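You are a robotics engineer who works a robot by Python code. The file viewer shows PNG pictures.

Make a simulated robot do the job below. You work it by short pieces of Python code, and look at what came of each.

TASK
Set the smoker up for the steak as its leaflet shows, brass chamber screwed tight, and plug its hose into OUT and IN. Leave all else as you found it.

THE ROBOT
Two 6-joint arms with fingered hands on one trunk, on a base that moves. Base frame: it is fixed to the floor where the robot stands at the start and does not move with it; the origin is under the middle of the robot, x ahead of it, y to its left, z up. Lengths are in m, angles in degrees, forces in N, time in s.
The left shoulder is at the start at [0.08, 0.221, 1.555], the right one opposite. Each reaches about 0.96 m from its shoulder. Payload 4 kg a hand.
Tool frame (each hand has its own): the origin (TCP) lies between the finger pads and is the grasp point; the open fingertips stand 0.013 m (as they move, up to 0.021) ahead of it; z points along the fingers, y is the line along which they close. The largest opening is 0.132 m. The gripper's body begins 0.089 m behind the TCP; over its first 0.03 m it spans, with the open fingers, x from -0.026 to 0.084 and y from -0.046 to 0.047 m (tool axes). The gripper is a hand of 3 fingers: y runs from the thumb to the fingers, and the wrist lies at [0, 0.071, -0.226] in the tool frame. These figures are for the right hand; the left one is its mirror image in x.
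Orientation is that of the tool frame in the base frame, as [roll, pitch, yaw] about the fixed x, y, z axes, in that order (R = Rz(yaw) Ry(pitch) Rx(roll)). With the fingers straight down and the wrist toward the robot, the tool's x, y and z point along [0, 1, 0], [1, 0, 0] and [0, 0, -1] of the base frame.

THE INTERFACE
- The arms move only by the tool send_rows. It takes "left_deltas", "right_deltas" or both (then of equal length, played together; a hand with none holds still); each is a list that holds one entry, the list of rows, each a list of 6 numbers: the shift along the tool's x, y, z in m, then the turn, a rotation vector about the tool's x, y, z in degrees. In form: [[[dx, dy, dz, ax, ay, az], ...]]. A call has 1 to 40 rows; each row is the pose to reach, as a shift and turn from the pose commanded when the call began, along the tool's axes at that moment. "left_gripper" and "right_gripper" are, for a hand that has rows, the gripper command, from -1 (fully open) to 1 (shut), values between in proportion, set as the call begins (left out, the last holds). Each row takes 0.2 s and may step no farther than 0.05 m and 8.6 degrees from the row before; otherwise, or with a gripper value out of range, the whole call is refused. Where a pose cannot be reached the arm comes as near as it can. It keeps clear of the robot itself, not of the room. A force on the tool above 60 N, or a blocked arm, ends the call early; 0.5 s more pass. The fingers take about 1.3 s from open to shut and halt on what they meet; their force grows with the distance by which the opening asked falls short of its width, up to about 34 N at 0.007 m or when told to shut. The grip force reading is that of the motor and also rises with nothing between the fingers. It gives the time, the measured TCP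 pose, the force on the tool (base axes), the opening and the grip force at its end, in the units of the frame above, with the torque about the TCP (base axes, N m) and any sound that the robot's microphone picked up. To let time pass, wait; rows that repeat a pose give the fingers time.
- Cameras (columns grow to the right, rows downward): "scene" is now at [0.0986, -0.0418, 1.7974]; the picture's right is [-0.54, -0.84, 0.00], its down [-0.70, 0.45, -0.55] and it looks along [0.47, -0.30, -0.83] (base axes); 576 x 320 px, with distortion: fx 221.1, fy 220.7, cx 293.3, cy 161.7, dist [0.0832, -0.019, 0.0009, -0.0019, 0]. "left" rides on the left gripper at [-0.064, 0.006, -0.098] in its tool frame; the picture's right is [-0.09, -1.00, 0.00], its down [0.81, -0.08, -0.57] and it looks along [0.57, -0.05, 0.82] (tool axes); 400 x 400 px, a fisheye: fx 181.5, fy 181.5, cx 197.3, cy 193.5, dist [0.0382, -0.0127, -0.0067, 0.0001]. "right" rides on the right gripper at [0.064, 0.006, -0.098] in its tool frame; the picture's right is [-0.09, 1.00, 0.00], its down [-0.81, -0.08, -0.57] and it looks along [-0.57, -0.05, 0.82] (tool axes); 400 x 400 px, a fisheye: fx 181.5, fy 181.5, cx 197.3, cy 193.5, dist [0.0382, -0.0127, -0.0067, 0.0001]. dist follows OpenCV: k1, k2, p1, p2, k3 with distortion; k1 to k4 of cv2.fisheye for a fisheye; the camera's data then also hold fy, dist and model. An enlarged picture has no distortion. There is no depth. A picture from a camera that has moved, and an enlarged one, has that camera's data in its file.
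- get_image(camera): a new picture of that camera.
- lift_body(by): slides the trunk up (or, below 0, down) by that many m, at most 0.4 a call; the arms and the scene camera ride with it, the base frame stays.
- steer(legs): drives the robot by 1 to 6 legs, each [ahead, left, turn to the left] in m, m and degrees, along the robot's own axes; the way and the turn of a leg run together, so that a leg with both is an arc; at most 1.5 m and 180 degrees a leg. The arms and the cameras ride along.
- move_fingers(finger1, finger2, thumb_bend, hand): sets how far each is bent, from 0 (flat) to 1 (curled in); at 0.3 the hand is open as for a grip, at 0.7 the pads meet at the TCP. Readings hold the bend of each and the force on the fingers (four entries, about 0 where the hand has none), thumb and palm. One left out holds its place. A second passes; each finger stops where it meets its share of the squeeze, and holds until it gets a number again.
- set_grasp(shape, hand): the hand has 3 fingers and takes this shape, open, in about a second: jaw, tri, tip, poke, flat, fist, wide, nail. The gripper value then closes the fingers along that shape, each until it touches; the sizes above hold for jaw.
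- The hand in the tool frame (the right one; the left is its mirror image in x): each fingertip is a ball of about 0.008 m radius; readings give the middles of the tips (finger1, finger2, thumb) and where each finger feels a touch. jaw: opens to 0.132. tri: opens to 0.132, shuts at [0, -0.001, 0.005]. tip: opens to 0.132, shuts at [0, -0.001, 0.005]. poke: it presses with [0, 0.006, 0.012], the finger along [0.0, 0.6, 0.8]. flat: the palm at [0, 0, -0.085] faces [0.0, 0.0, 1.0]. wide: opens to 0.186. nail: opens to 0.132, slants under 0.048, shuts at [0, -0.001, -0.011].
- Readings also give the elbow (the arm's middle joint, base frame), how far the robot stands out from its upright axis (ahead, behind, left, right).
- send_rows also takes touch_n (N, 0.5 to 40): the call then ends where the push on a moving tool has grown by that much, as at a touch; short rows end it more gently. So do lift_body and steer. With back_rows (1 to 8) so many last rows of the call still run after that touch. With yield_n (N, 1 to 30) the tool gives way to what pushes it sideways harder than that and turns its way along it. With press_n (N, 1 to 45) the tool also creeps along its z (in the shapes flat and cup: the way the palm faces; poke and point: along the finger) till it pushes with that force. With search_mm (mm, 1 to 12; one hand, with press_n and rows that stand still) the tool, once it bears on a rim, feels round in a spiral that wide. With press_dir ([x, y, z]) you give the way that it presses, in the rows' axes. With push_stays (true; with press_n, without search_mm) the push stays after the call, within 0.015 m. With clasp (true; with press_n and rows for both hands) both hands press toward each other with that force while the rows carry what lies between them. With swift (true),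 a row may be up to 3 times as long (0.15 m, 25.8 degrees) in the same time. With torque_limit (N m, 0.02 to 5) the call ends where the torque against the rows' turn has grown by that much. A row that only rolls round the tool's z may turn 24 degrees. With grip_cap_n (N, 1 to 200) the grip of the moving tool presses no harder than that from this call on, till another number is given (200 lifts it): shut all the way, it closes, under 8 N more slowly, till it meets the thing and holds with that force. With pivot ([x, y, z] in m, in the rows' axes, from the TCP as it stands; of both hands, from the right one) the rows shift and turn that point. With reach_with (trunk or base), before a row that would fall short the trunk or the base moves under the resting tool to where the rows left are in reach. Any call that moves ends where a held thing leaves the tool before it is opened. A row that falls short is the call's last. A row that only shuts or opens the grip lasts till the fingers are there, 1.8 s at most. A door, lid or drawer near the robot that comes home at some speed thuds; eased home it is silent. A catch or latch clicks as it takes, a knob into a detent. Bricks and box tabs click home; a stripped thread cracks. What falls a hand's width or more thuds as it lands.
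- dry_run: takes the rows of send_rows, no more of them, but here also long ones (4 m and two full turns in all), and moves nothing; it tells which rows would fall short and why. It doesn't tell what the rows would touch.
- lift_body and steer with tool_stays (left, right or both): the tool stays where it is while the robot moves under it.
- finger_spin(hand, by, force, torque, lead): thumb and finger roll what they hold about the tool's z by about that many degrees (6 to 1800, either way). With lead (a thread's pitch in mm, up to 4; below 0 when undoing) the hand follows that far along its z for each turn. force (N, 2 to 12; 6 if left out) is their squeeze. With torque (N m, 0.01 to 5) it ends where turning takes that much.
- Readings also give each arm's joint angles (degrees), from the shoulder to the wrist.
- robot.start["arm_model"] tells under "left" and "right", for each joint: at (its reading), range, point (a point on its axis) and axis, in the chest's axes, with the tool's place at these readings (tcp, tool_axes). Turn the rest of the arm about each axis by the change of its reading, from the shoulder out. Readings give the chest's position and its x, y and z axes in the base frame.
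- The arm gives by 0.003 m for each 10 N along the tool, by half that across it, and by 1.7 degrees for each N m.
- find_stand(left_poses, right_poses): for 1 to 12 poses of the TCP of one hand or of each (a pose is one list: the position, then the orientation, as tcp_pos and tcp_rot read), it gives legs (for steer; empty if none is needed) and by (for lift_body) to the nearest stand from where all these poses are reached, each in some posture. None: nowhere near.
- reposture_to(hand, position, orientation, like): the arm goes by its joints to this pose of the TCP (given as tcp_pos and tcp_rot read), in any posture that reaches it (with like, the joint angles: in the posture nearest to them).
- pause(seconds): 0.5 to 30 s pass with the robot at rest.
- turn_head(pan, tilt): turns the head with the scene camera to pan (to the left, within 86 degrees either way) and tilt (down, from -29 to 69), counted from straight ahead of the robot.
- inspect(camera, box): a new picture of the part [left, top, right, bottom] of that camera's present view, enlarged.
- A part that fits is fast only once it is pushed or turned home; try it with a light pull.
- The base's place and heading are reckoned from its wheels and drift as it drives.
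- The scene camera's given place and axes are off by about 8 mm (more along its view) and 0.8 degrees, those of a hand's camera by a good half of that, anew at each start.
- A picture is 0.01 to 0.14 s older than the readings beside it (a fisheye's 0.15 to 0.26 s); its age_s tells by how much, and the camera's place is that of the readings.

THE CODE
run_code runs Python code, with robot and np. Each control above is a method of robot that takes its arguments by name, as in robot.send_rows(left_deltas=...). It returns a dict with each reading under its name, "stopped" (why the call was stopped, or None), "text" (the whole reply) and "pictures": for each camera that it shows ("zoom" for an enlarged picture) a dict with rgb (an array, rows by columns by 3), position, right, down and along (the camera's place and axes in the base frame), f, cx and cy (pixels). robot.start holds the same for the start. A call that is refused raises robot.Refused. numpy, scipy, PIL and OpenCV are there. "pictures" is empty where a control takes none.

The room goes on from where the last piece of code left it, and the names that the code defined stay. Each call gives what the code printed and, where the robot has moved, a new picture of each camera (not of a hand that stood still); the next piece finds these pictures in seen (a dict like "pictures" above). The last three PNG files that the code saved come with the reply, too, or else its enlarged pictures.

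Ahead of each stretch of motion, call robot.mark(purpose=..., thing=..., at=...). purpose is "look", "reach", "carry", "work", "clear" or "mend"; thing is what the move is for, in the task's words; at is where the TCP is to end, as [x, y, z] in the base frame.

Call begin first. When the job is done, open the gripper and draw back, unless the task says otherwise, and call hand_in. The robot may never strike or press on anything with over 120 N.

Request:
begin()

```text
The code runs in /workdir/runs/start0.
t: 0.0
left_tcp_pos: [0.5684, 0.3984, 0.9429]
left_tcp_rot: [180.0, -0.1, 89.9]
left_wrist_force: [0.5, 1.1, -0.2]
left_ft_torque: [-0.01, 0.01, -0.06]
left_opening: 0.1322
left_finger_force: 0.1
left_shape: jaw
left_bend: [0.3, 0.3, 0.3]
left_finger forces: [0.0, 0.1, 0.0, 0.1, 0.0, 0.0]
left_fingertips: [[-0.0122, 0.074, 0.0048], [0.0124, 0.074, 0.0049], [-0.0002, -0.0751, 0.004]]
left_joint angles: [17.7, 37.4, 0.0, 40.1, -12.6, -115.5, -19.3]
left_elbow: [0.3285, 0.2996, 1.2805]
right_tcp_pos: [0.2152, -0.6238, 0.9419]
right_tcp_rot: [-179.9, 0.1, 90.0]
right_wrist_force: [0.1, -0.5, -0.1]
right_ft_torque: [0.0, 0.0, 0.01]
right_opening: 0.1318
right_finger_force: 0.1
right_shape: jaw
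right_bend: [0.3, 0.3, 0.3]
right_finger forces: [0.0, 0.0, 0.1, 0.1, 0.0, 0.1]
right_fingertips: [[0.0125, 0.0739, 0.0054], [-0.012, 0.0729, 0.0049], [-0.0002, -0.075, 0.0032]]
right_joint angles: [63.2, 10.8, 0.0, 81.3, -37.2, -108.5, -70.2]
right_elbow: [0.1301, -0.3192, 1.1941]
trunk travel left (down, up): [-0.808, 0.032]
robot x, y, heading: [0.0004, 0.0018, 0.0]
stands out: [0.702, 0.29, 0.448, 0.674]
chest position: [0.0038, 0.0005, 1.5554]
chest axes: [[1.0, 0.0, -0.0023], [0.0, 1.0, 0.0004], [0.0023, -0.0004, 1.0]]
head pan, tilt: [-32.5, 56.4]
at 0 s; pictures: scene, right, left
```

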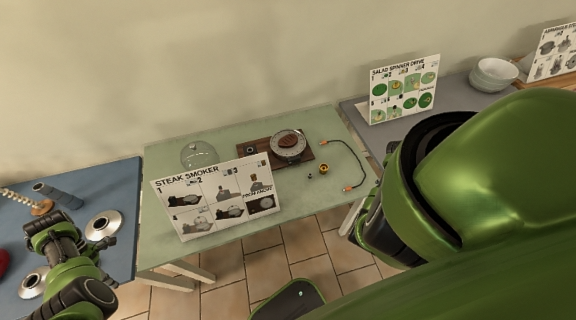

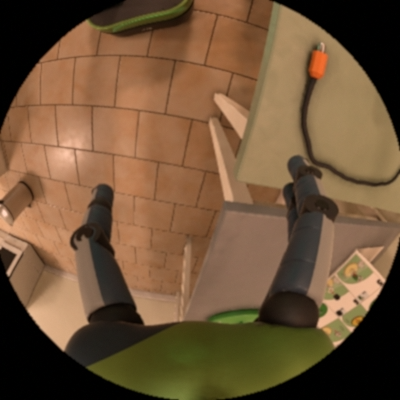

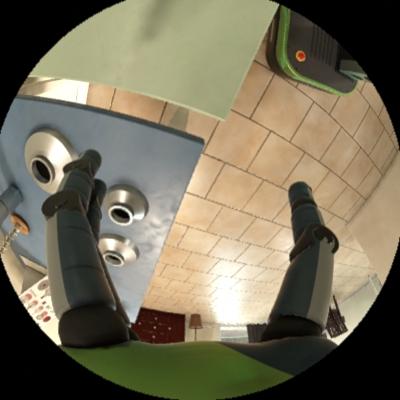

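```python
print(robot.start.keys())
from PIL import Image
def sv(p,name,scale=1):
    im=Image.fromarray(p['rgb'])
    if scale!=1: im=im.resize((int(im.width*scale),int(im.height*scale)),Image.LANCZOS)
    im.save(name)
r=robot.inspect(camera='scene',box=[145,145,290,245]); print(r['text']); z1=r['pictures']['zoom']; sv(z1,'a.png')
r=robot.inspect(camera='scene',box=[230,115,380,205]); z2=r['pictures']['zoom']; sv(z2,'b.png')
print({k:(v if k!='rgb' else v.shape) for k,v in z2.items()})
print({k:(v if k!='rgb' else v.shape) for k,v in robot.start['pictures']['scene'].items()})
print(robot.start['arm_model'])
```

```text
dict_keys(['stopped', 'text', 't', 'left_tcp_pos', 'left_tcp_rot', 'left_wrist_force', 'left_ft_torque', 'left_opening', 'left_finger_force', 'left_shape', 'left_bend', 'left_finger forces', 'left_fingertips', 'left_joint angles', 'left_elbow', 'right_tcp_pos', 'right_tcp_rot', 'right_wrist_force', 'right_ft_torque', 'right_opening', 'right_finger_force', 'right_shape', 'right_bend', 'right_finger forces', 'right_fingertips', 'right_joint angles', 'right_elbow', 'trunk travel left (down, up)', 'robot x, y, heading', 'stands out', 'chest position', 'chest axes', 'head pan, tilt', 'pictures', 'arm_model'])
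3.23 times; it has an f, cx and cy of its own
{'position': array([ 0.0986, -0.0418,  1.7974]), 'right': array([-0.5368, -0.8437,  0.0009]), 'down': array([-0.7037,  0.4472, -0.552 ]), 'along': array([ 0.4653, -0.297 , -0.8338]), 'f': 787.4, 'cx': 246.8, 'cy': 166.1, 'age_s': 0.045, 'rgb': (320, 576, 3)}
{'position': array([ 0.0986, -0.0418,  1.7974]), 'right': array([-0.5368, -0.8437,  0.0009]), 'down': array([-0.7037,  0.4472, -0.552 ]), 'along': array([ 0.4653, -0.297 , -0.8338]), 'f': 221.1, 'cx': 293.3, 'cy': 161.7, 'fy': 220.7, 'dist': array([ 0.0832, -0.019 ,  0.0009, -0.0019,  0.    ]), 'model': 'radial', 'age_s': 0.045, 'rgb': (320, 576, 3)}
{'left': {'at': [17.71, 37.44, 0.0, 40.14, -12.61, -115.5, -19.33], 'range': [[-107.0, 107.0], [-66.0, 124.0], [0.0, 0.0], [2.0, 147.0], [-164.0, 164.0], [-115.0, 115.0], [-172.0, 172.0]], 'point': [[0.0762, 0.2216, 0.1038], [0.0764, 0.2215, 0.0002], [0.1418, 0.2423, -0.089], [0.3229, 0.2999, -0.2739], [0.4171, 0.3299, -0.3343], [0.6335, 0.399, -0.3839], [0.5888, 0.3991, -0.4377]], 'axis': [[-0.0023, 0.0004, 1.0], [0.3042, -0.9526, 0.0011], [0.0, 0.0, 0.0], [0.3042, -0.9526, 0.0011], [-0.9308, -0.297, 0.2131], [0.2526, -0.944, -0.2122], [0.6391, -0.0019, 0.7691]], 'slides': [False, False, False, False, False, False, False], 'tcp': [0.5639, 0.3993, -0.6098], 'tool_axes': [[0.002, 1.0, 0.0008], [1.0, -0.002, 0.0048], [0.0048, 0.0008, -1.0]]}, 'right': {'at': [63.24, 10.83, 0.0, 81.26, -37.17, -108.45, -70.19], 'range': [[-107.0, 107.0], [-66.0, 124.0], [0.0, 0.0], [2.0, 147.0], [-164.0, 164.0], [-115.0, 115.0], [-172.0, 172.0]], 'point': [[0.0762, -0.2201, 0.104], [0.0764, -0.2202, 0.0004], [0.0862, -0.2391, -0.1101], [0.1258, -0.3165, -0.3606], [0.1757, -0.4154, -0.3944], [0.2803, -0.623, -0.3856], [0.2355, -0.623, -0.4393]],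 'axis': [[0.0023, -0.0004, -1.0], [-0.8929, -0.4502, -0.0019], [0.0, 0.0, 0.0], [-0.8929, -0.4502, -0.0019], [0.4498, -0.8923, 0.0379], [-0.7228, -0.3388, 0.6023], [-0.64, -0.0005, -0.7684]], 'slides': [False, False, False, False, False, False, False], 'tcp': [0.2104, -0.6231, -0.6114], 'tool_axes': [[-0.0002, 1.0, -0.0005], [1.0, 0.0002, 0.0036], [0.0036, -0.0005, -1.0]]}}
at 0 s; pictures: a.png, b.png
```

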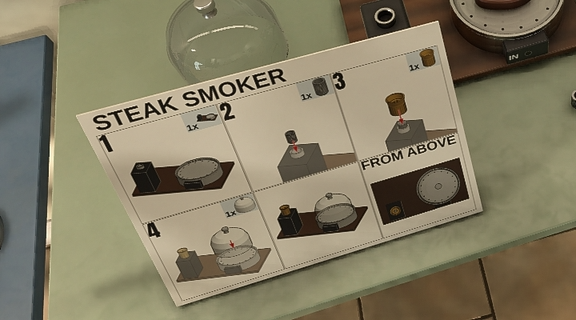

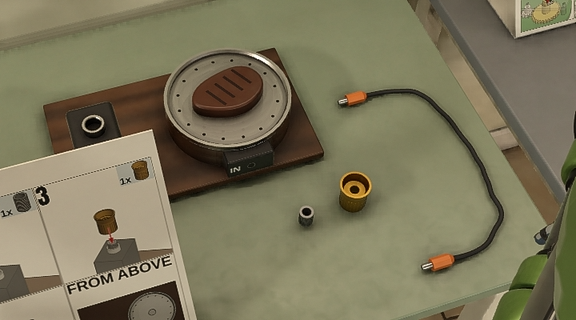

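```python
def zoom(cam,box,name,scale=2):
    r=robot.inspect(camera=cam,box=box); p=r['pictures']['zoom']; sv(p,name,scale); return p
za=zoom('scene',[150,165,215,205],'a.png')
zb=zoom('scene',[200,150,275,200],'b.png')
zc=zoom('scene',[165,190,285,242],'c.png')
```

```text
at 0 s; pictures: a.png, b.png, c.png
```

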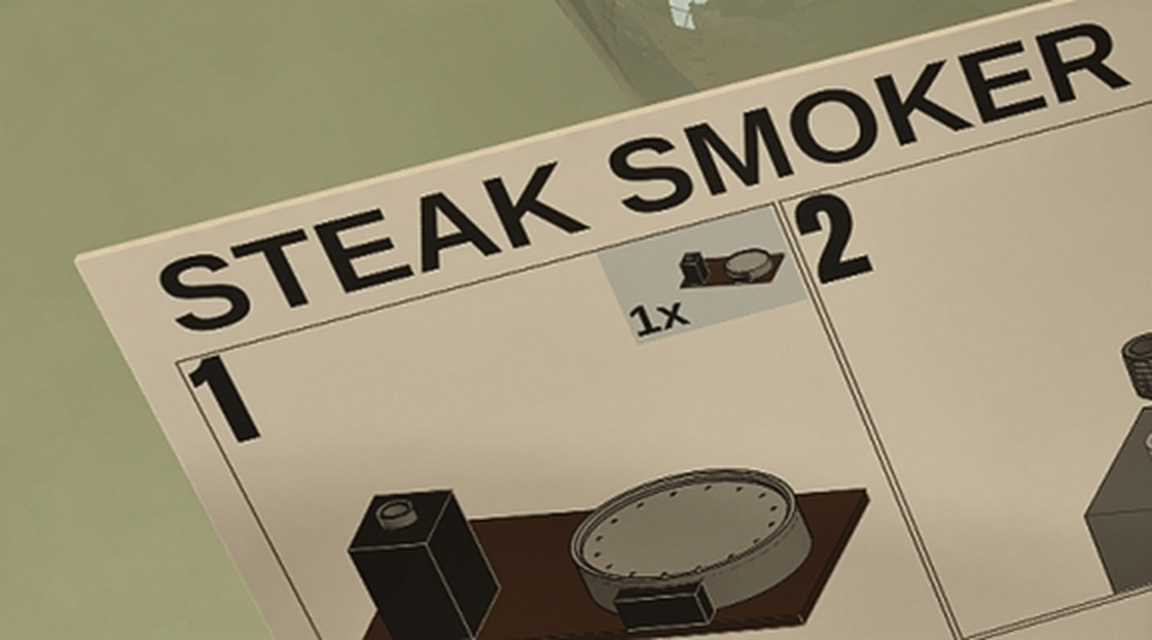

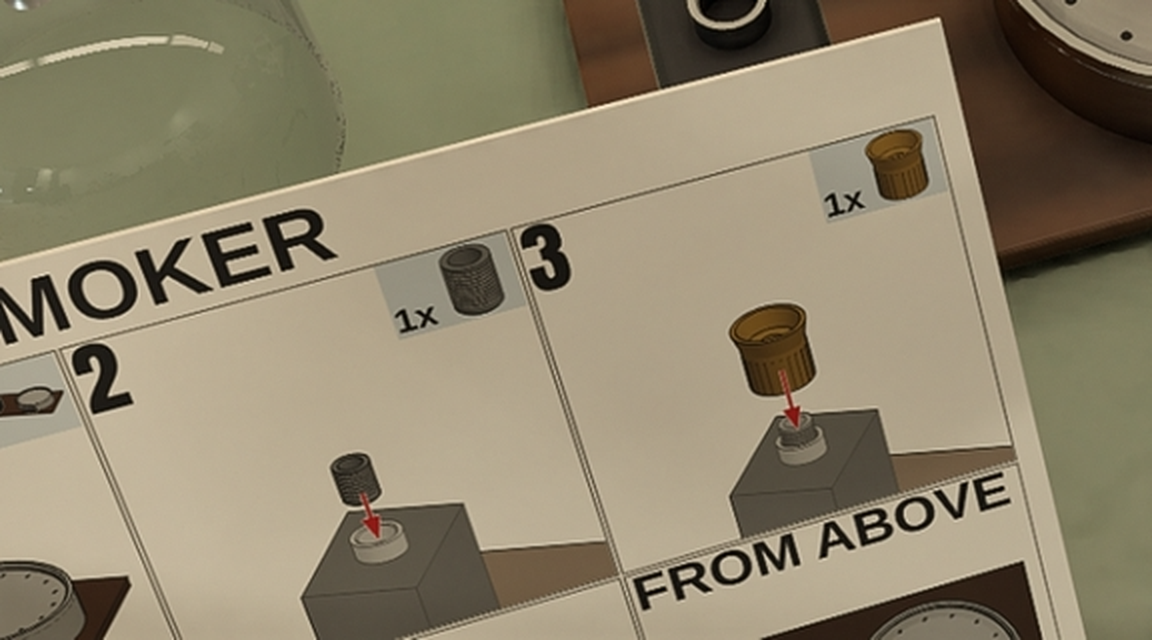

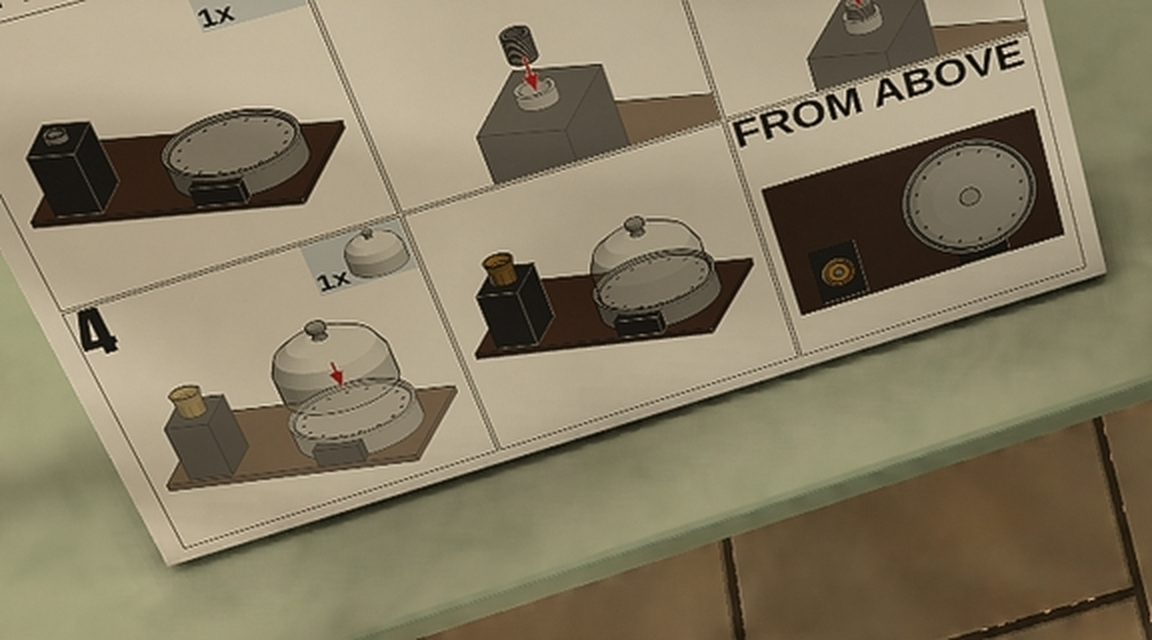

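```python
zd=zoom('scene',[295,152,345,187],'a.png')
ze=zoom('scene',[232,122,322,172],'b.png')
zf=zoom('scene',[165,130,245,180],'c.png')
```

```text
at 0 s; pictures: a.png, b.png, c.png
```

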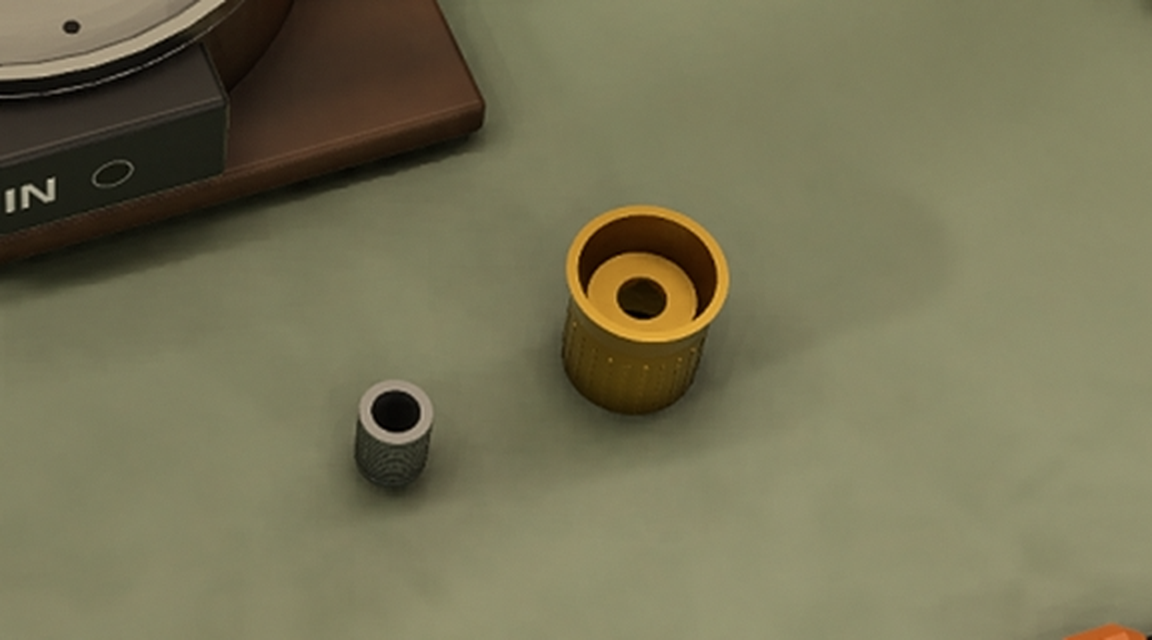

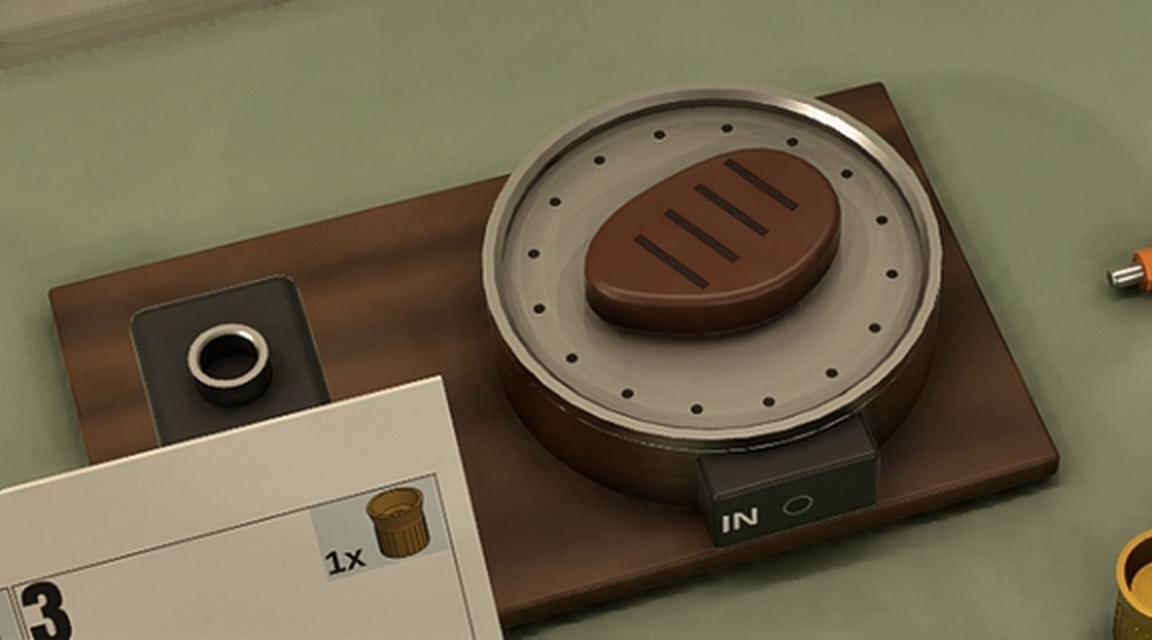

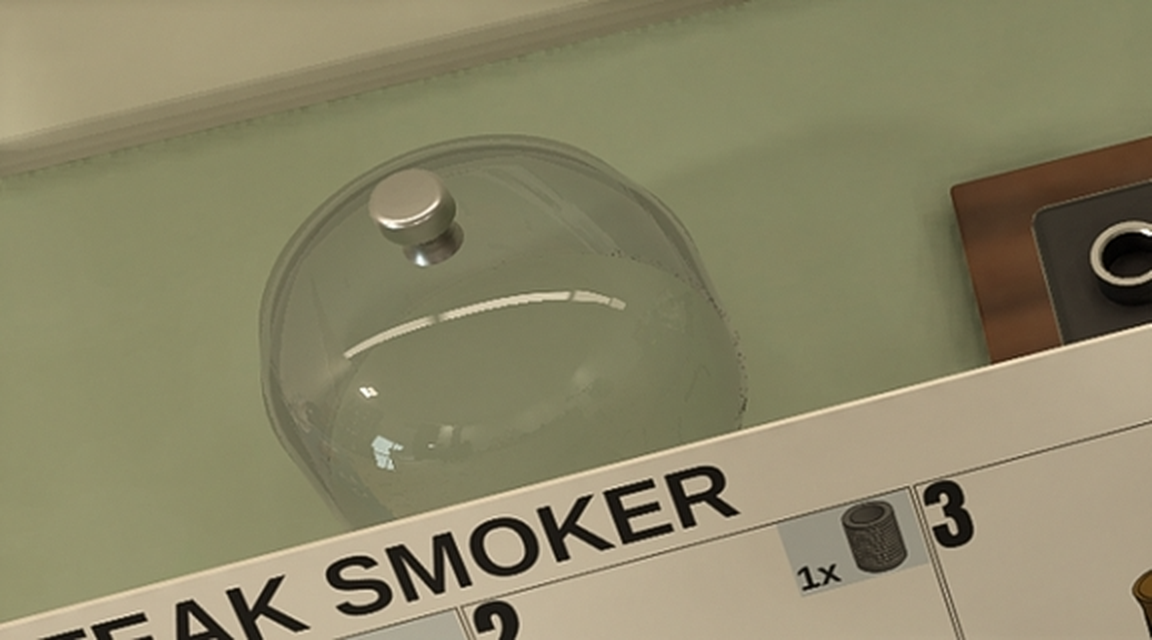

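```python
import cv2
from scipy.spatial.transform import Rotation as Rot
np.set_printoptions(precision=4,suppress=True)
def ray(p,u,v):
    if 'dist' in p and p.get('dist') is not None:
        K=np.array([[p['f'],0,p['cx']],[0,p.get('fy',p['f']),p['cy']],[0,0,1.]])
        pt=np.array([[[u,v]]],float)
        if p['model']=='radial':
            x,y=cv2.undistortPoints(pt,K,np.array(p['dist']))[0,0]; d=np.array([x,y,1])
        else:
            x=(u-p['cx'])/p['f']; y=(v-p['cy'])/p['fy']; td=np.hypot(x,y); k=p['dist']; t=td
            for i in range(30): t=td/(1+k[0]*t**2+k[1]*t**4+k[2]*t**6+k[3]*t**8)
            d=np.array([x/td*np.sin(t),y/td*np.sin(t),np.cos(t)])
    else:
        d=np.array([(u-p['cx'])/p['f'],(v-p['cy'])/p['f'],1])
    w=d[0]*p['right']+d[1]*p['down']+d[2]*p['along']
    return np.array(p['position']),w/np.linalg.norm(w)
def R2(p,u,v,s=2): return ray(p,(u+.5)/s-.5,(v+.5)/s-.5)
def atz(r,z): o,d=r; return o+d*(z-o[2])/d[2]
def tri(*rs):
    A=np.zeros((3,3));b=np.zeros(3)
    for o,d in rs:
        M=np.eye(3)-np.outer(d,d);A+=M;b+=M@o
    x=np.linalg.solve(A,b)
    return x,[round(float(np.linalg.norm(np.cross(x-o,d))),4) for o,d in rs]
def proj(p,X):
    X=np.array(X)-p['position']; c=np.array([X@p['right'],X@p['down'],X@p['along']])
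    if p.get('dist') is not None:
        if p['model']=='radial':
            K=np.array([[p['f'],0,p['cx']],[0,p.get('fy',p['f']),p['cy']],[0,0,1.]])
            return cv2.projectPoints(c[None],np.zeros(3),np.zeros(3),K,np.array(p['dist']))[0][0,0]
        r=np.hypot(c[0],c[1]);t=np.arctan2(r,c[2]);k=p['dist'];td=t*(1+k[0]*t**2+k[1]*t**4+k[2]*t**6+k[3]*t**8)
        return np.array([p['cx']+p['f']*td*c[0]/r,p['cy']+p['fy']*td*c[1]/r])
    return np.array([p['cx']+p['f']*c[0]/c[2],p['cy']+p['f']*c[1]/c[2]])
S0=robot.start['pictures']
print(S0['right']['model'])
zg=zoom('right',[285,30,355,100],'a.png')
zh=zoom('scene',[330,165,385,200],'b.png')
zi=zoom('scene',[310,130,375,170],'c.png')
print(tri(ray(S0['right'],318,64),ray(S0['scene'],347.5,189)))
```

```text
fisheye
(array([ 0.3708, -0.5306,  0.819 ]), [0.0038, 0.0038])
at 0 s; pictures: a.png, b.png, c.png
```

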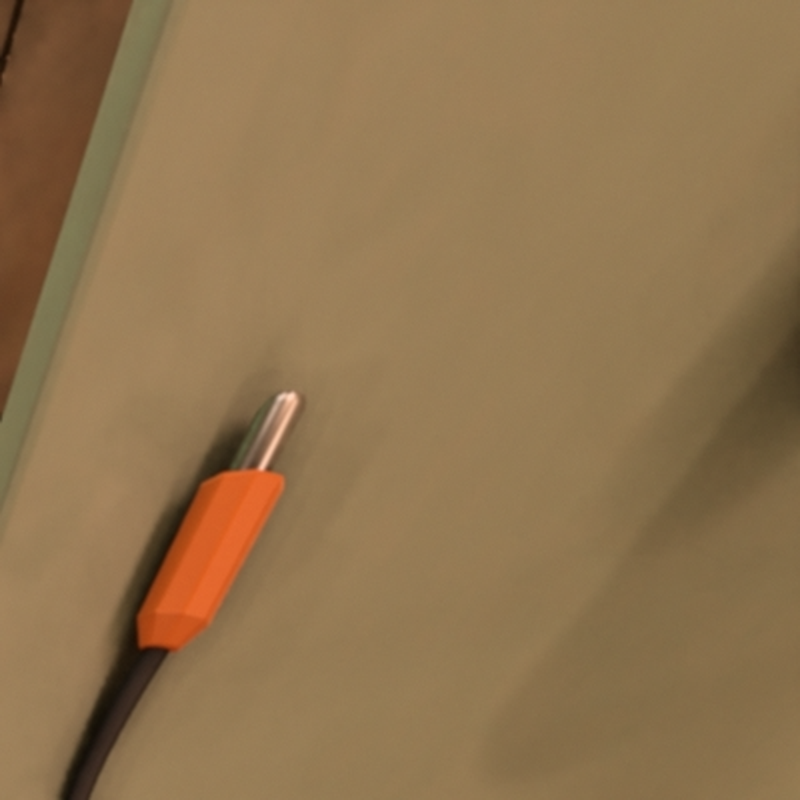

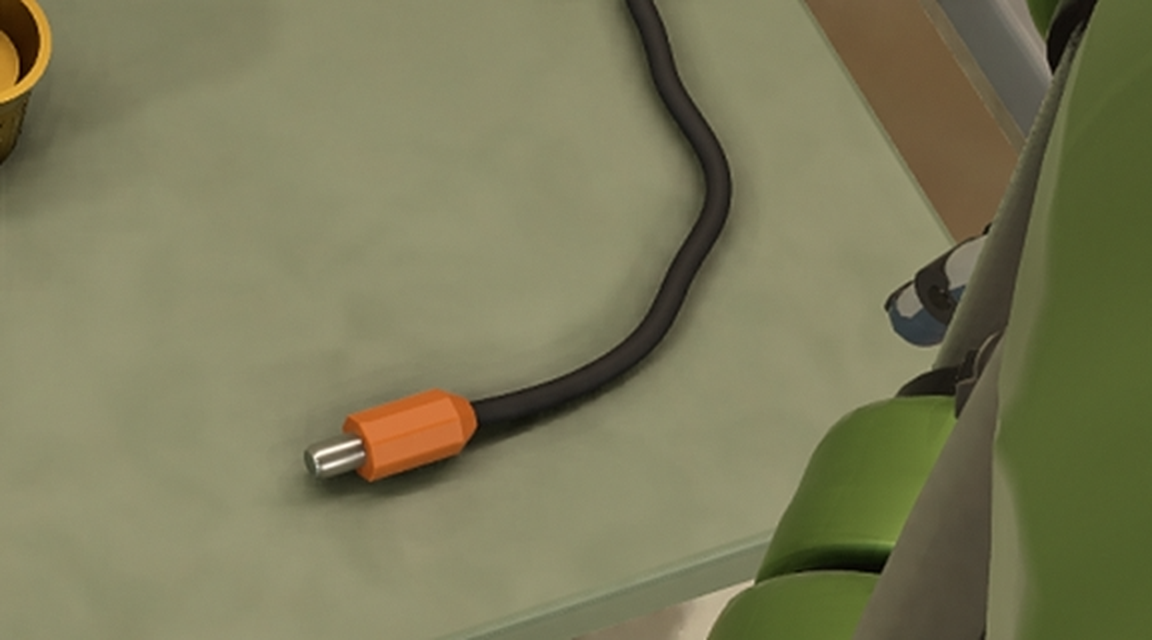

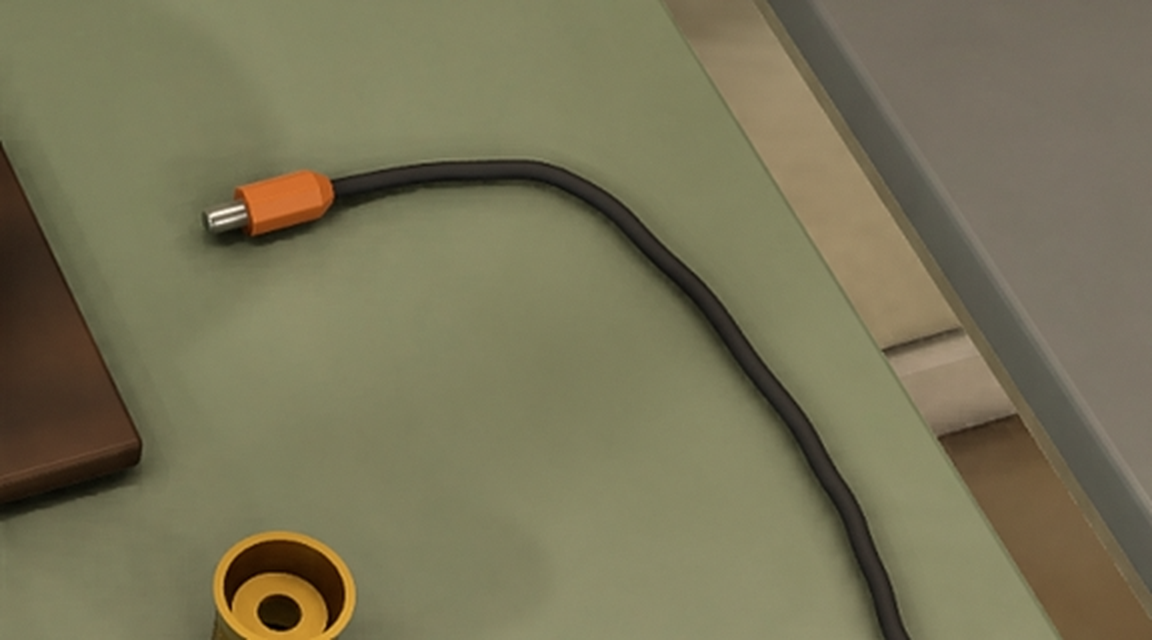

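```python
print(tri(R2(zg,290,396),R2(zh,311,463)))
print(tri(R2(zg,156,649),R2(zh,474,414)))
zt=0.805
sc=S0['scene']
for n,(u,v) in dict(tblFL=(139,270),tblBL=(144,146),tblBR=(330,104),tblFR=(380,176),tblfront=(300,217)).items(): print(n,atz(ray(sc,u,v),zt))
for n,(u,v) in dict(lBL=(178,305),lBR=(481,212)).items(): print(n,atz(ray(z1,u,v),zt))
for z in (0.95,1.0,1.05):
  for n,(u,v) in dict(lTL=(77,114),lTR=(439,21)).items(): print(n,z,atz(ray(z1,u,v),z))
for n,(u,v,h) in dict(bBL=(50,290,.012),bBR=(882,83,.012),bFR=(1058,457,.012),sock=(229,357,.11),tray=(712,262,.05),IN=(797,504,.03),INl=(714,498,.045),INr=(879,456,.045)).items(): print(n,atz(R2(ze,u,v),zt+h))
print('filter',atz(R2(zd,392,458),zt),'chamber',atz(R2(zd,632,352),zt))
print('dome knob',atz(R2(zf,411,198),zt+.13))
print('plugA',atz(R2(zh,311,463),zt+.008),atz(R2(zh,474,414),zt+.008))
print('plugB',atz(R2(zi,207,220),zt+.008),atz(R2(zi,333,189),zt+.008))
```

```text
(array([ 0.3751, -0.502 ,  0.8266]), [0.003, 0.003])
(array([ 0.3641, -0.5506,  0.822 ]), [0.0029, 0.0029])
tblFL [0.5466 0.3867 0.805 ]
tblBL [1.1753 0.235  0.805 ]
tblBR [ 0.903  -0.8361  0.805 ]
tblFR [ 0.3407 -0.7225  0.805 ]
tblfront [ 0.3783 -0.2575  0.805 ]
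lBL [0.5598 0.2185 0.805 ]
lBR [ 0.4533 -0.1943  0.805 ]
lTL 0.95 [0.8129 0.2175 0.95  ]
lTR 0.95 [ 0.6875 -0.2692  0.95  ]
lTL 1.0 [0.7707 0.2022 1.    ]
lTR 1.0 [ 0.6527 -0.2558  1.    ]
lTL 1.05 [0.7286 0.1869 1.05  ]
lTR 1.05 [ 0.618  -0.2424  1.05  ]
bBL [ 0.914  -0.1823  0.817 ]
bBR [ 0.8194 -0.5561  0.817 ]
bFR [ 0.6054 -0.5028  0.817 ]
sock [ 0.7652 -0.2131  0.915 ]
tray [ 0.746  -0.4196  0.855 ]
IN [ 0.6343 -0.3909  0.835 ]
INl [ 0.6462 -0.3589  0.85  ]
INr [ 0.6278 -0.4262  0.85  ]
filter [ 0.527  -0.4164  0.805 ] chamber [ 0.5188 -0.4943  0.805 ]
dome knob [0.9219 0.0114 0.935 ]
plugA [ 0.3763 -0.5064  0.813 ] [ 0.3641 -0.553   0.813 ]
plugB [ 0.6728 -0.5802  0.813 ] [ 0.6601 -0.6263  0.813 ]
at 0 s; pictures: none, as the robot has not moved
```

```python
from scipy.optimize import least_squares
AM=robot.start['arm_model']
def fk(h,q,pts=False):
    m=AM[h]; T=np.eye(4); P=[]
    for i in range(7):
        ax=np.array(m['axis'][i]); p=np.array(m['point'][i])
        P.append(T[:3,:3]@p+T[:3,3])
        if np.linalg.norm(ax)<.5: continue
        Rr=Rot.from_rotvec(ax/np.linalg.norm(ax)*np.radians(q[i]-m['at'][i])).as_matrix()
        Ti=np.eye(4);Ti[:3,:3]=Rr;Ti[:3,3]=p-Rr@p; T=T@Ti
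    pos=T[:3,:3]@np.array(m['tcp'])+T[:3,3]; Rm=T[:3,:3]@np.array(m['tool_axes']).T
    return (pos,Rm,np.array(P)) if pts else (pos,Rm)
IDX=[0,1,3,4,5,6]
def ik(h,pos,Rm,q0):
    m=AM[h]; rg=np.array(m['range'])[IDX]
    def f(x):
        q=np.zeros(7);q[IDX]=x; p,Rr=fk(h,q)
        return np.r_[(p-pos)*5,Rot.from_matrix(Rr@Rm.T).as_rotvec()]
    x0=np.clip(np.array(q0,float)[IDX],rg[:,0]+.01,rg[:,1]-.01)
    s=least_squares(f,x0,bounds=(rg[:,0],rg[:,1]),x_scale=50,max_nfev=60)
    q=np.zeros(7);q[IDX]=s.x
    return q,np.linalg.norm(s.fun)
def down(yaw):  # tool y heading (deg), fingers down
    c,s=np.cos(np.radians(yaw)),np.sin(np.radians(yaw))
    y=np.array([c,s,0]);z=np.array([0,0,-1.]);return np.c_[np.cross(y,z),y,z]
print(down(0))
for h in ('left','right'):
    for q in ([0,0,0,2,0,0,0],[0,0,0,90,0,0,0],[0,30,0,60,0,-45,0]):
        print(h,q,*fk(h,q))
# base outline
for uv in [(300,278),(320,290),(325,305),(250,318)]: print(uv,atz(ray(sc,*uv),0.15),atz(ray(sc,*uv),0.3))
```

```text
[[-0.  1.  0.]
 [ 1.  0.  0.]
 [ 0.  0. -1.]]
left [0, 0, 0, 2, 0, 0, 0] [ 0.1888  0.2211 -0.9325] [[-0.0002  0.7416  0.6709]
 [ 1.      0.0004 -0.0002]
 [-0.0004  0.6709 -0.7416]]
left [0, 0, 0, 90, 0, 0, 0] [ 0.6753  0.2214 -0.3206] [[-0.     -0.6446  0.7645]
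 [ 1.      0.0004  0.0004]
 [-0.0006  0.7645  0.6446]]
left [0, 30, 0, 60, 0, -45, 0] [ 0.8583  0.2214 -0.4318] [[-0.0001  0.0848  0.9964]
 [ 1.      0.0005  0.0001]
 [-0.0005  0.9964 -0.0848]]
right [0, 0, 0, 2, 0, 0, 0] [ 0.1889 -0.2206 -0.9324] [[ 0.      0.7417  0.6708]
 [ 1.      0.0002 -0.0003]
 [-0.0003  0.6708 -0.7417]]
right [0, 0, 0, 90, 0, 0, 0] [ 0.6754 -0.2204 -0.3204] [[ 0.     -0.6445  0.7646]
 [ 1.      0.0003  0.0003]
 [-0.0004  0.7646  0.6445]]
right [0, 30, 0, 60, 0, -45, 0] [ 0.8584 -0.2204 -0.4317] [[ 0.0001  0.085   0.9964]
 [ 1.      0.0004 -0.0001]
 [-0.0004  0.9964 -0.085 ]]
(300, 278) [ 0.2257 -0.1772  0.15  ] [ 0.2142 -0.1648  0.3   ]
(320, 290) [ 0.1035 -0.2482  0.15  ] [ 0.103  -0.2294  0.3   ]
(325, 305) [ 0.0257 -0.2282  0.15  ] [ 0.0323 -0.2113  0.3   ]
(250, 318) [0.2164 0.1842 0.15  ] [0.2057 0.1636 0.3   ]
at 0 s; pictures: none, as the robot has not moved
```

```python
TH=-14.2
def Rz(d): return Rot.from_euler('z',d,degrees=True).as_matrix()
RT=Rz(TH)
def W(a,l,z): return RT@np.array([a,l,z])
def TT(p): return RT.T@np.array(p)
seeds=[[0,40,0,50,r,p,w] for r in(-90,0,90) for p in (-70,70) for w in (-120,0,120)]
def allik(h,pos,Rm):
    out=[]
    for s in seeds:
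        q,e=ik(h,pos,Rm,s)
        if e<2e-3 and not any(np.abs(q-o).max()<2 for o in out): out.append(q)
    return out
def scan(h,name,p,Rm,st):
    ch=np.array([st[0]+.004,st[1],st[2]])
    sols=allik(h,np.array(p)-ch,Rm)
    print(h,name,[ (np.round(q[IDX]).astype(int).tolist(), np.round(fk(h,q,1)[2][3]+ch,2).tolist()) for q in sols])
st=(0.2,-0.22,1.50)
for yaw in (45,90,135,180,-135,-90):
    print('yaw',yaw)
    scan('right','filter',(0.613,-0.275,0.83),down(yaw),st)
    scan('right','sock',(0.794,-0.019,0.94),down(yaw),st)
    scan('left','dome',(0.89,0.235,0.94),down(-yaw),st)
    scan('left','tray',(0.826,-0.224,0.99),down(-yaw),st)
```

```text
yaw 45
right filter []
right sock []
left dome []
left tray []
yaw 90
right filter [([-35, 5, 79, -33, -107, -58], [0.34, -0.4, 1.13]), ([-35, 5, 79, 147, 107, 122], [0.34, -0.4, 1.13])]
right sock []
left dome [([15, 49, 28, -41, -70, -93], [0.58, 0.08, 1.28]), ([15, 49, 28, 139, 70, 87], [0.58, 0.08, 1.28])]
left tray [([-29, 42, 50, -37, -109, -68], [0.52, -0.13, 1.25]), ([-29, 42, 50, 143, 109, 112], [0.52, -0.13, 1.25])]
yaw 135
right filter [([-37, -3, 88, -40, -81, -93], [0.3, -0.43, 1.12]), ([-37, -3, 88, 140, 81, 87], [0.29, -0.43, 1.12])]
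right sock []
left dome [([18, 35, 52, -21, -53, -146], [0.52, 0.08, 1.22]), ([18, 35, 52, 159, 53, 34], [0.52, 0.08, 1.22])]
left tray [([-29, 30, 69, -38, -87, -108], [0.48, -0.11, 1.2]), ([-29, 30, 69, 142, 87, 72], [0.48, -0.11, 1.2])]
yaw 180
right filter [([-32, -10, 95, -26, -52, -138], [0.26, -0.46, 1.12]), ([-32, -10, 95, 154, 52, 42], [0.26, -0.46, 1.12])]
right sock [([-44, 41, 42, -32, -56, -125], [0.48, -0.25, 1.24]), ([-44, 41, 42, 148, 56, 55], [0.48, -0.25, 1.24])]
left dome [([23, 35, 53, -161, 52, -30], [0.51, 0.1, 1.22]), ([23, 35, 53, 19, -52, 150], [0.51, 0.1, 1.22])]
left tray [([-25, 23, 80, -17, -67, -153], [0.45, -0.08, 1.17]), ([-25, 23, 80, 163, 67, 27], [0.45, -0.08, 1.17])]
yaw -135
right filter [([-22, -11, 95, -161, 49, -31], [0.25, -0.45, 1.12]), ([-22, -11, 95, 19, -49, 149], [0.25, -0.45, 1.12])]
right sock [([-39, 37, 50, 6, -47, 171], [0.48, -0.28, 1.22])]
left dome [([27, 47, 31, -139, 69, -84], [0.55, 0.14, 1.27]), ([27, 47, 31, 41, -69, 96], [0.55, 0.14, 1.27])]
left tray [([-20, 23, 80, -163, 67, -27], [0.45, -0.06, 1.17]), ([-20, 23, 80, 17, -68, 153], [0.45, -0.06, 1.17])]
yaw -90
right filter [([-16, -5, 89, 40, -76, 99], [0.29, -0.44, 1.12]), ([-16, -5, 89, -140, 76, -81], [0.29, -0.44, 1.12])]
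right sock [([-34, 45, 35, 38, -61, 111], [0.52, -0.28, 1.26]), ([-34, 45, 35, -142, 61, -69], [0.52, -0.28, 1.26])]
left dome []
left tray [([-16, 30, 69, 38, -87, 108], [0.5, -0.06, 1.2]), ([-16, 30, 69, -142, 87, -72], [0.5, -0.06, 1.2])]
at 0 s; pictures: none, as the robot has not moved
```

```python
from scipy.spatial.transform import Slerp
ST=dict(robot.start)
def upd(r):
    for k,v in r.items():
        if k not in('pictures',): ST[k]=v
    return r
def pose(h):
    return np.array(ST[h+'_tcp_pos'],float),Rot.from_euler('xyz',ST[h+'_tcp_rot'],degrees=True).as_matrix()
def poseT(h):
    p,Rm=pose(h); return RT.T@p,RT.T@Rm
def path(p0,R0,wps,v=0.04,w=7.5,n=None,smooth=2,ease=True):
    """wps: list of (p,R); corner-rounded path, resampled to rows"""
    P=[np.array(p0,float)]+[np.array(p,float) for p,_ in wps]; Rs=[R0]+[r for _,r in wps]
    seg=[max(np.linalg.norm(P[i+1]-P[i])/v,np.degrees(Rot.from_matrix(Rs[i+1]@Rs[i].T).magnitude())/w,1e-3) for i in range(len(wps))]
    s=np.r_[0,np.cumsum(seg)]; L=s[-1]
    sl=Slerp(s,Rot.from_matrix(np.array(Rs)))
    N=n or max(1,int(np.ceil(L*(1.12 if ease else 1)))+(1 if ease and L>1 else 0))
    t=np.arange(1,N+1)/N
    if ease and N>3:
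        tt=np.linspace(0,1,401); e=min(.3,1.5/N); vel=np.minimum(1,np.minimum(tt,1-tt)/e+.25); c=np.cumsum(vel);c=(c-c[0])/(c[-1]-c[0]); t=np.interp(t,tt,c)
    out=[]
    P=np.array(P)
    for x in t*L:
        x=min(x,L); hw=min(smooth*.5,x,L-x)
        xs=np.linspace(x-hw,x+hw,9)
        p=np.array([np.interp(xs,s,P[:,k]).mean() for k in range(3)])
        out.append((p,sl(np.clip(xs,0,L)).mean().as_matrix()))
    return out
def rows_of(p0,R0,ps):
    return [[*map(float,R0.T@(p-p0)),*map(float,np.degrees(Rot.from_matrix(R0.T@r).as_rotvec()))] for p,r in ps]
def plan(h,wps,**k):   # wps in table frame
    p0,R0=poseT(h); return rows_of(p0,R0,path(p0,R0,wps,**k))
def show(r,hs=('right',)):
    upd(r); print('stopped:',r.get('stopped'),'t',r.get('t'), [ (k,r[k]) for k in r if 'sound' in k])
    for h in hs:
        p,Rm=poseT(h)
        print(h,'T',p,'y',Rm[:,1],'z',Rm[:,2],'F',RT.T@np.array(ST[h+'_wrist_force']),'M',RT.T@np.array(ST[h+'_ft_torque']),'open',ST[h+'_opening'],'grip',ST[h+'_finger_force'],'q',ST[h+'_joint angles'])
pl,Rl=poseT('left');pr,Rr=poseT('right')
Lw=[(TT([0.52,0.41,1.10]),RT.T@down(-60)),(TT([0.40,0.42,1.24]),RT.T@down(-140))]
Rw=[(TT([0.27,-0.50,1.05]),RT.T@down(60)),(TT([0.30,-0.36,1.10]),RT.T@down(130))]
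lr=plan('left',Lw,n=22); rr=plan('right',Rw,n=22)
print(robot.dry_run(left_deltas=[lr],right_deltas=[rr])['text'])
st=(0.22,-0.18,1.48)
def tilt(Rm,axis,deg): return Rot.from_rotvec(np.array(axis,float)*np.radians(deg)).as_matrix()@Rm
for yaw in (110,135,160):
    scan('right','filter',(0.613,-0.275,0.83),down(yaw),st)
    scan('right','sock',(0.794,-0.019,0.94),down(yaw),st)
for tl in (0,20,40):
    Rm=tilt(down(90),(1,0,0),tl); print(Rm[:,2])
    scan('right','OUT',(0.70,-0.019,0.86),Rm,st)
    scan('right','IN',(0.68,-0.224,0.835),Rm,st)
scan('right','plugA',(0.49,-0.45,0.82),down(180),st)
scan('right','plugB',(0.795,-0.43,0.82),down(180),st)
```

```text
left hand would fall short: row 1, 2, 3, 4, 5, 6, 7, 8, 9, 10, 11, 12, 13, 14, 15, 16, 17, 18, 19, 20, 21, 22 (row 1: joint 5 at its end (1 is at the shoulder); short by 0.011 m and 3.0 degrees; no clear posture reaches the last pose from here; it does with the base 0.0 m ahead and 0.1 to the left; it does with the tool turned by [-1.0, -15.0, 0.0] degrees about the base axes; with reach_with the robot looks for a place from which the rows are in reach)
right hand would fall short: row 22 (row 22: the arm would meet the robot's body; short by 0.004 m and 2.0 degrees; no clear posture reaches the last pose from here; it does with the base -0.071 m ahead and 0.071 to the left; it does with the tool turned by [-15.0, 1.0, 0.0] degrees about the base axes; with reach_with the robot looks for a place from which the rows are in reach)
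left fingertips at the last pose, as now bent (base frame): [[0.334, 0.382, 1.236], [0.349, 0.364, 1.236], [0.456, 0.469, 1.237]]
right fingertips at the last pose, as now bent (base frame): [[0.241, -0.311, 1.096], [0.26, -0.296, 1.097], [0.346, -0.417, 1.097]]
right filter [([-34, -5, 93, -39, -97, -78], [0.31, -0.4, 1.1]), ([-34, -5, 93, 141, 97, 102], [0.31, -0.4, 1.1])]
right sock [([-44, 57, 14, -36, -90, -60], [0.54, -0.17, 1.31]), ([-44, 57, 15, 144, 90, 120], [0.54, -0.17, 1.31])]
right filter [([-34, -10, 98, -40, -81, -97], [0.28, -0.41, 1.1]), ([-34, -10, 98, 140, 81, 83], [0.28, -0.41, 1.1])]
right sock [([-44, 42, 44, -40, -86, -88], [0.5, -0.2, 1.23]), ([-44, 42, 44, 140, 86, 92], [0.5, -0.21, 1.23])]
right filter [([-31, -14, 101, -34, -64, -120], [0.26, -0.43, 1.11]), ([-31, -14, 101, 146, 64, 60], [0.26, -0.43, 1.11])]
right sock [([-44, 35, 56, -37, -75, -112], [0.48, -0.23, 1.19]), ([-44, 35, 57, 143, 75, 68], [0.48, -0.23, 1.19])]
[ 0.  0. -1.]
right OUT [([-49, 50, 14, -25, -96, -37], [0.51, -0.17, 1.27]), ([-49, 50, 15, 155, 96, 143], [0.51, -0.17, 1.27])]
right IN [([-33, 12, 74, -34, -107, -61], [0.4, -0.34, 1.12]), ([-33, 12, 74, 146, 107, 119], [0.4, -0.34, 1.12])]
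[ 0.      0.342  -0.9397]
right OUT [([-43, 28, 57, -15, -98, -47], [0.45, -0.26, 1.17])]
right IN [([-24, 5, 85, -18, -98, -68], [0.37, -0.37, 1.11]), ([-24, 5, 85, 162, 98, 112], [0.37, -0.37, 1.11])]
[ 0.      0.6428 -0.766 ]
right OUT [([-36, 18, 68, 0, -87, -54], [0.43, -0.31, 1.14])]
right IN [([-13, 2, 86, 0, -87, -77], [0.35, -0.39, 1.11])]
right plugA [([23, -37, 114, 22, -42, 145], [0.12, -0.32, 1.16]), ([23, -37, 114, -158, 42, -35], [0.12, -0.32, 1.16])]
right plugB []
at 0 s; pictures: scene
```

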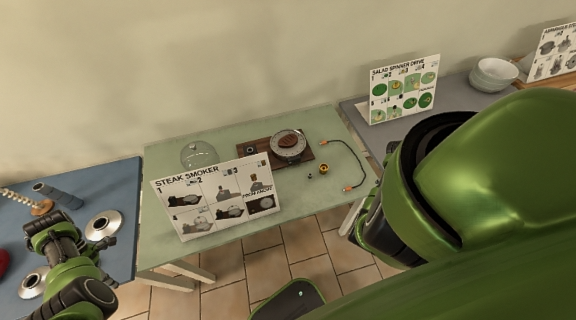

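```python
def chest():
    return np.array(ST['chest position'],float),np.array(ST['chest axes'],float).T
def fkB(h,q):
    c,A=chest(); p,Rm=fk(h,q); return c+A@p,A@Rm
def ikB(h,p,Rm,q0=None):
    c,A=chest(); return ik(h,A.T@(np.array(p)-c),A.T@Rm,ST[h+'_joint angles'] if q0 is None else q0)
def ikT(h,p,Rm,q0=None): return ikB(h,RT@np.array(p),RT@Rm,q0)
def jwps(h,qs,m=6):
    q0=np.array(ST[h+'_joint angles'],float); out=[]
    for q in qs:
        for t in np.arange(1,m+1)/m:
            p,Rm=fkB(h,q0+(q-q0)*t); out.append((RT.T@p,RT.T@Rm))
        q0=q
    return out
ql,e=ikB('left',[0.45,0.38,1.22],down(-140),[10,10,0,100,-20,-70,-140]);print(ql,e)
qr,e=ikB('right',[0.38,-0.40,1.10],down(135),[10,0,0,100,-20,-70,-140]);print(qr,e)
Lw=jwps('left',[ql]);Rw=jwps('right',[qr])
for a,b in zip(Lw,Rw): print(RT@a[0],RT@b[0])
lr=plan('left',Lw,n=22); rr=plan('right',Rw,n=22)
print(robot.dry_run(left_deltas=[lr],right_deltas=[rr])['text'])
def testrel(h,pre,p,Rm,st):
    pb=np.array(p)-np.array([st[0],st[1],st[2]-1.5554])
    p0,R0=poseT(h)
    rows=rows_of(p0,R0,pre+[(RT.T@pb,RT.T@Rm)])
    print(robot.dry_run(**{h+'_deltas':[rows]})['text'].split('\n')[0])
for st in [(0.22,-0.18,1.48),(0.17,-0.18,1.45)]:
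  for yaw in (135,160):
    testrel('right',Rw,(0.613,-0.275,0.83),down(yaw),st)
    testrel('right',Rw,(0.794,-0.019,0.94),down(yaw),st)
  testrel('right',Rw,(0.70,-0.019,0.86),tilt(down(90),(1,0,0),30),st)
  testrel('right',Rw,(0.68,-0.224,0.835),tilt(down(90),(1,0,0),10),st)
```

```text
[  19.6275    9.8925    0.      133.7622  -13.3986 -105.0663 -167.6706] 7.0344638788664e-11
[  27.5432  -10.3416    0.      131.7368  -11.2029  -82.8569 -165.0507] 9.39997168704686e-14
[0.5991 0.3785 0.9806] [ 0.2686 -0.5858  0.9601]
[0.6053 0.3595 1.0289] [ 0.3104 -0.5441  0.9819]
[0.5862 0.3478 1.0794] [ 0.339  -0.5018  1.007 ]
[0.5489 0.3472 1.1269] [ 0.3576 -0.4628  1.0345]
[0.5015 0.3588 1.172 ] [ 0.37  -0.429  1.065]
[0.45 0.38 1.22] [ 0.38 -0.4   1.1 ]
every row is in reach
left fingertips at the last pose, as now bent (base frame): [[0.384, 0.342, 1.216], [0.399, 0.324, 1.216], [0.506, 0.429, 1.217]]
right fingertips at the last pose, as now bent (base frame): [[0.317, -0.356, 1.097], [0.334, -0.339, 1.097], [0.431, -0.453, 1.098]]
every row is in reach
every row is in reach
every row is in reach
every row is in reach
every row is in reach
every row is in reach
every row is in reach
every row is in reach
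every row is in reach
every row is in reach
every row is in reach
every row is in reach
at 0 s; pictures: scene
```

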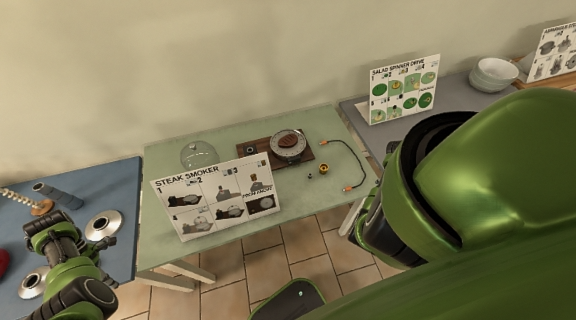

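```python
ql,e=ikB('left',[0.46,0.38,1.23],down(-130),[10,10,0,100,-20,-70,-140]);print(ql,e)
qr,e=ikB('right',[0.38,-0.40,1.10],down(125),[10,0,0,100,-20,-70,-140]);print(qr,e)
Lw=jwps('left',[ql]);Rw=jwps('right',[qr])
lr=plan('left',Lw,n=22); rr=plan('right',Rw,n=22)
d=robot.dry_run(left_deltas=[lr],right_deltas=[rr])['text'];print(d)
if d.startswith('every'):
    robot.mark(purpose='reach',thing='filter',at=[0.38,-0.40,1.10])
    show(robot.send_rows(left_deltas=[lr],right_deltas=[rr]),('left','right'))
    robot.mark(purpose='reach',thing='smoker',at=W(0.60,-0.58,1.10).tolist())
    r=robot.steer(legs=[[0.19,-0.205,TH]]);show(r,('left','right'));print(r['text'])
    robot.mark(purpose='look',thing='smoker',at=ST['right_tcp_pos'])
    r=robot.turn_head(pan=5,tilt=58);show(r)
```

```text
[  17.2534   12.9803    0.      131.6627  -21.466  -108.1766 -160.7713] 2.468243699043945e-09
[  25.2668   -9.5639    0.      131.0256  -18.6432  -85.6244 -154.9011] 1.638767138816461e-13
left hand would fall short: row 2 (row 2: joint 5 at its end (1 is at the shoulder); short by 0.016 m and 7.0 degrees; another posture of the arm reaches the last pose; with reach_with the robot looks for a place from which the rows are in reach)
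left fingertips at the last pose, as now bent (base frame): [[0.401, 0.332, 1.226], [0.42, 0.316, 1.226], [0.506, 0.438, 1.227]]
right fingertips at the last pose, as now bent (base frame): [[0.326, -0.346, 1.097], [0.346, -0.332, 1.097], [0.421, -0.461, 1.098]]
at 0 s; pictures: scene
```

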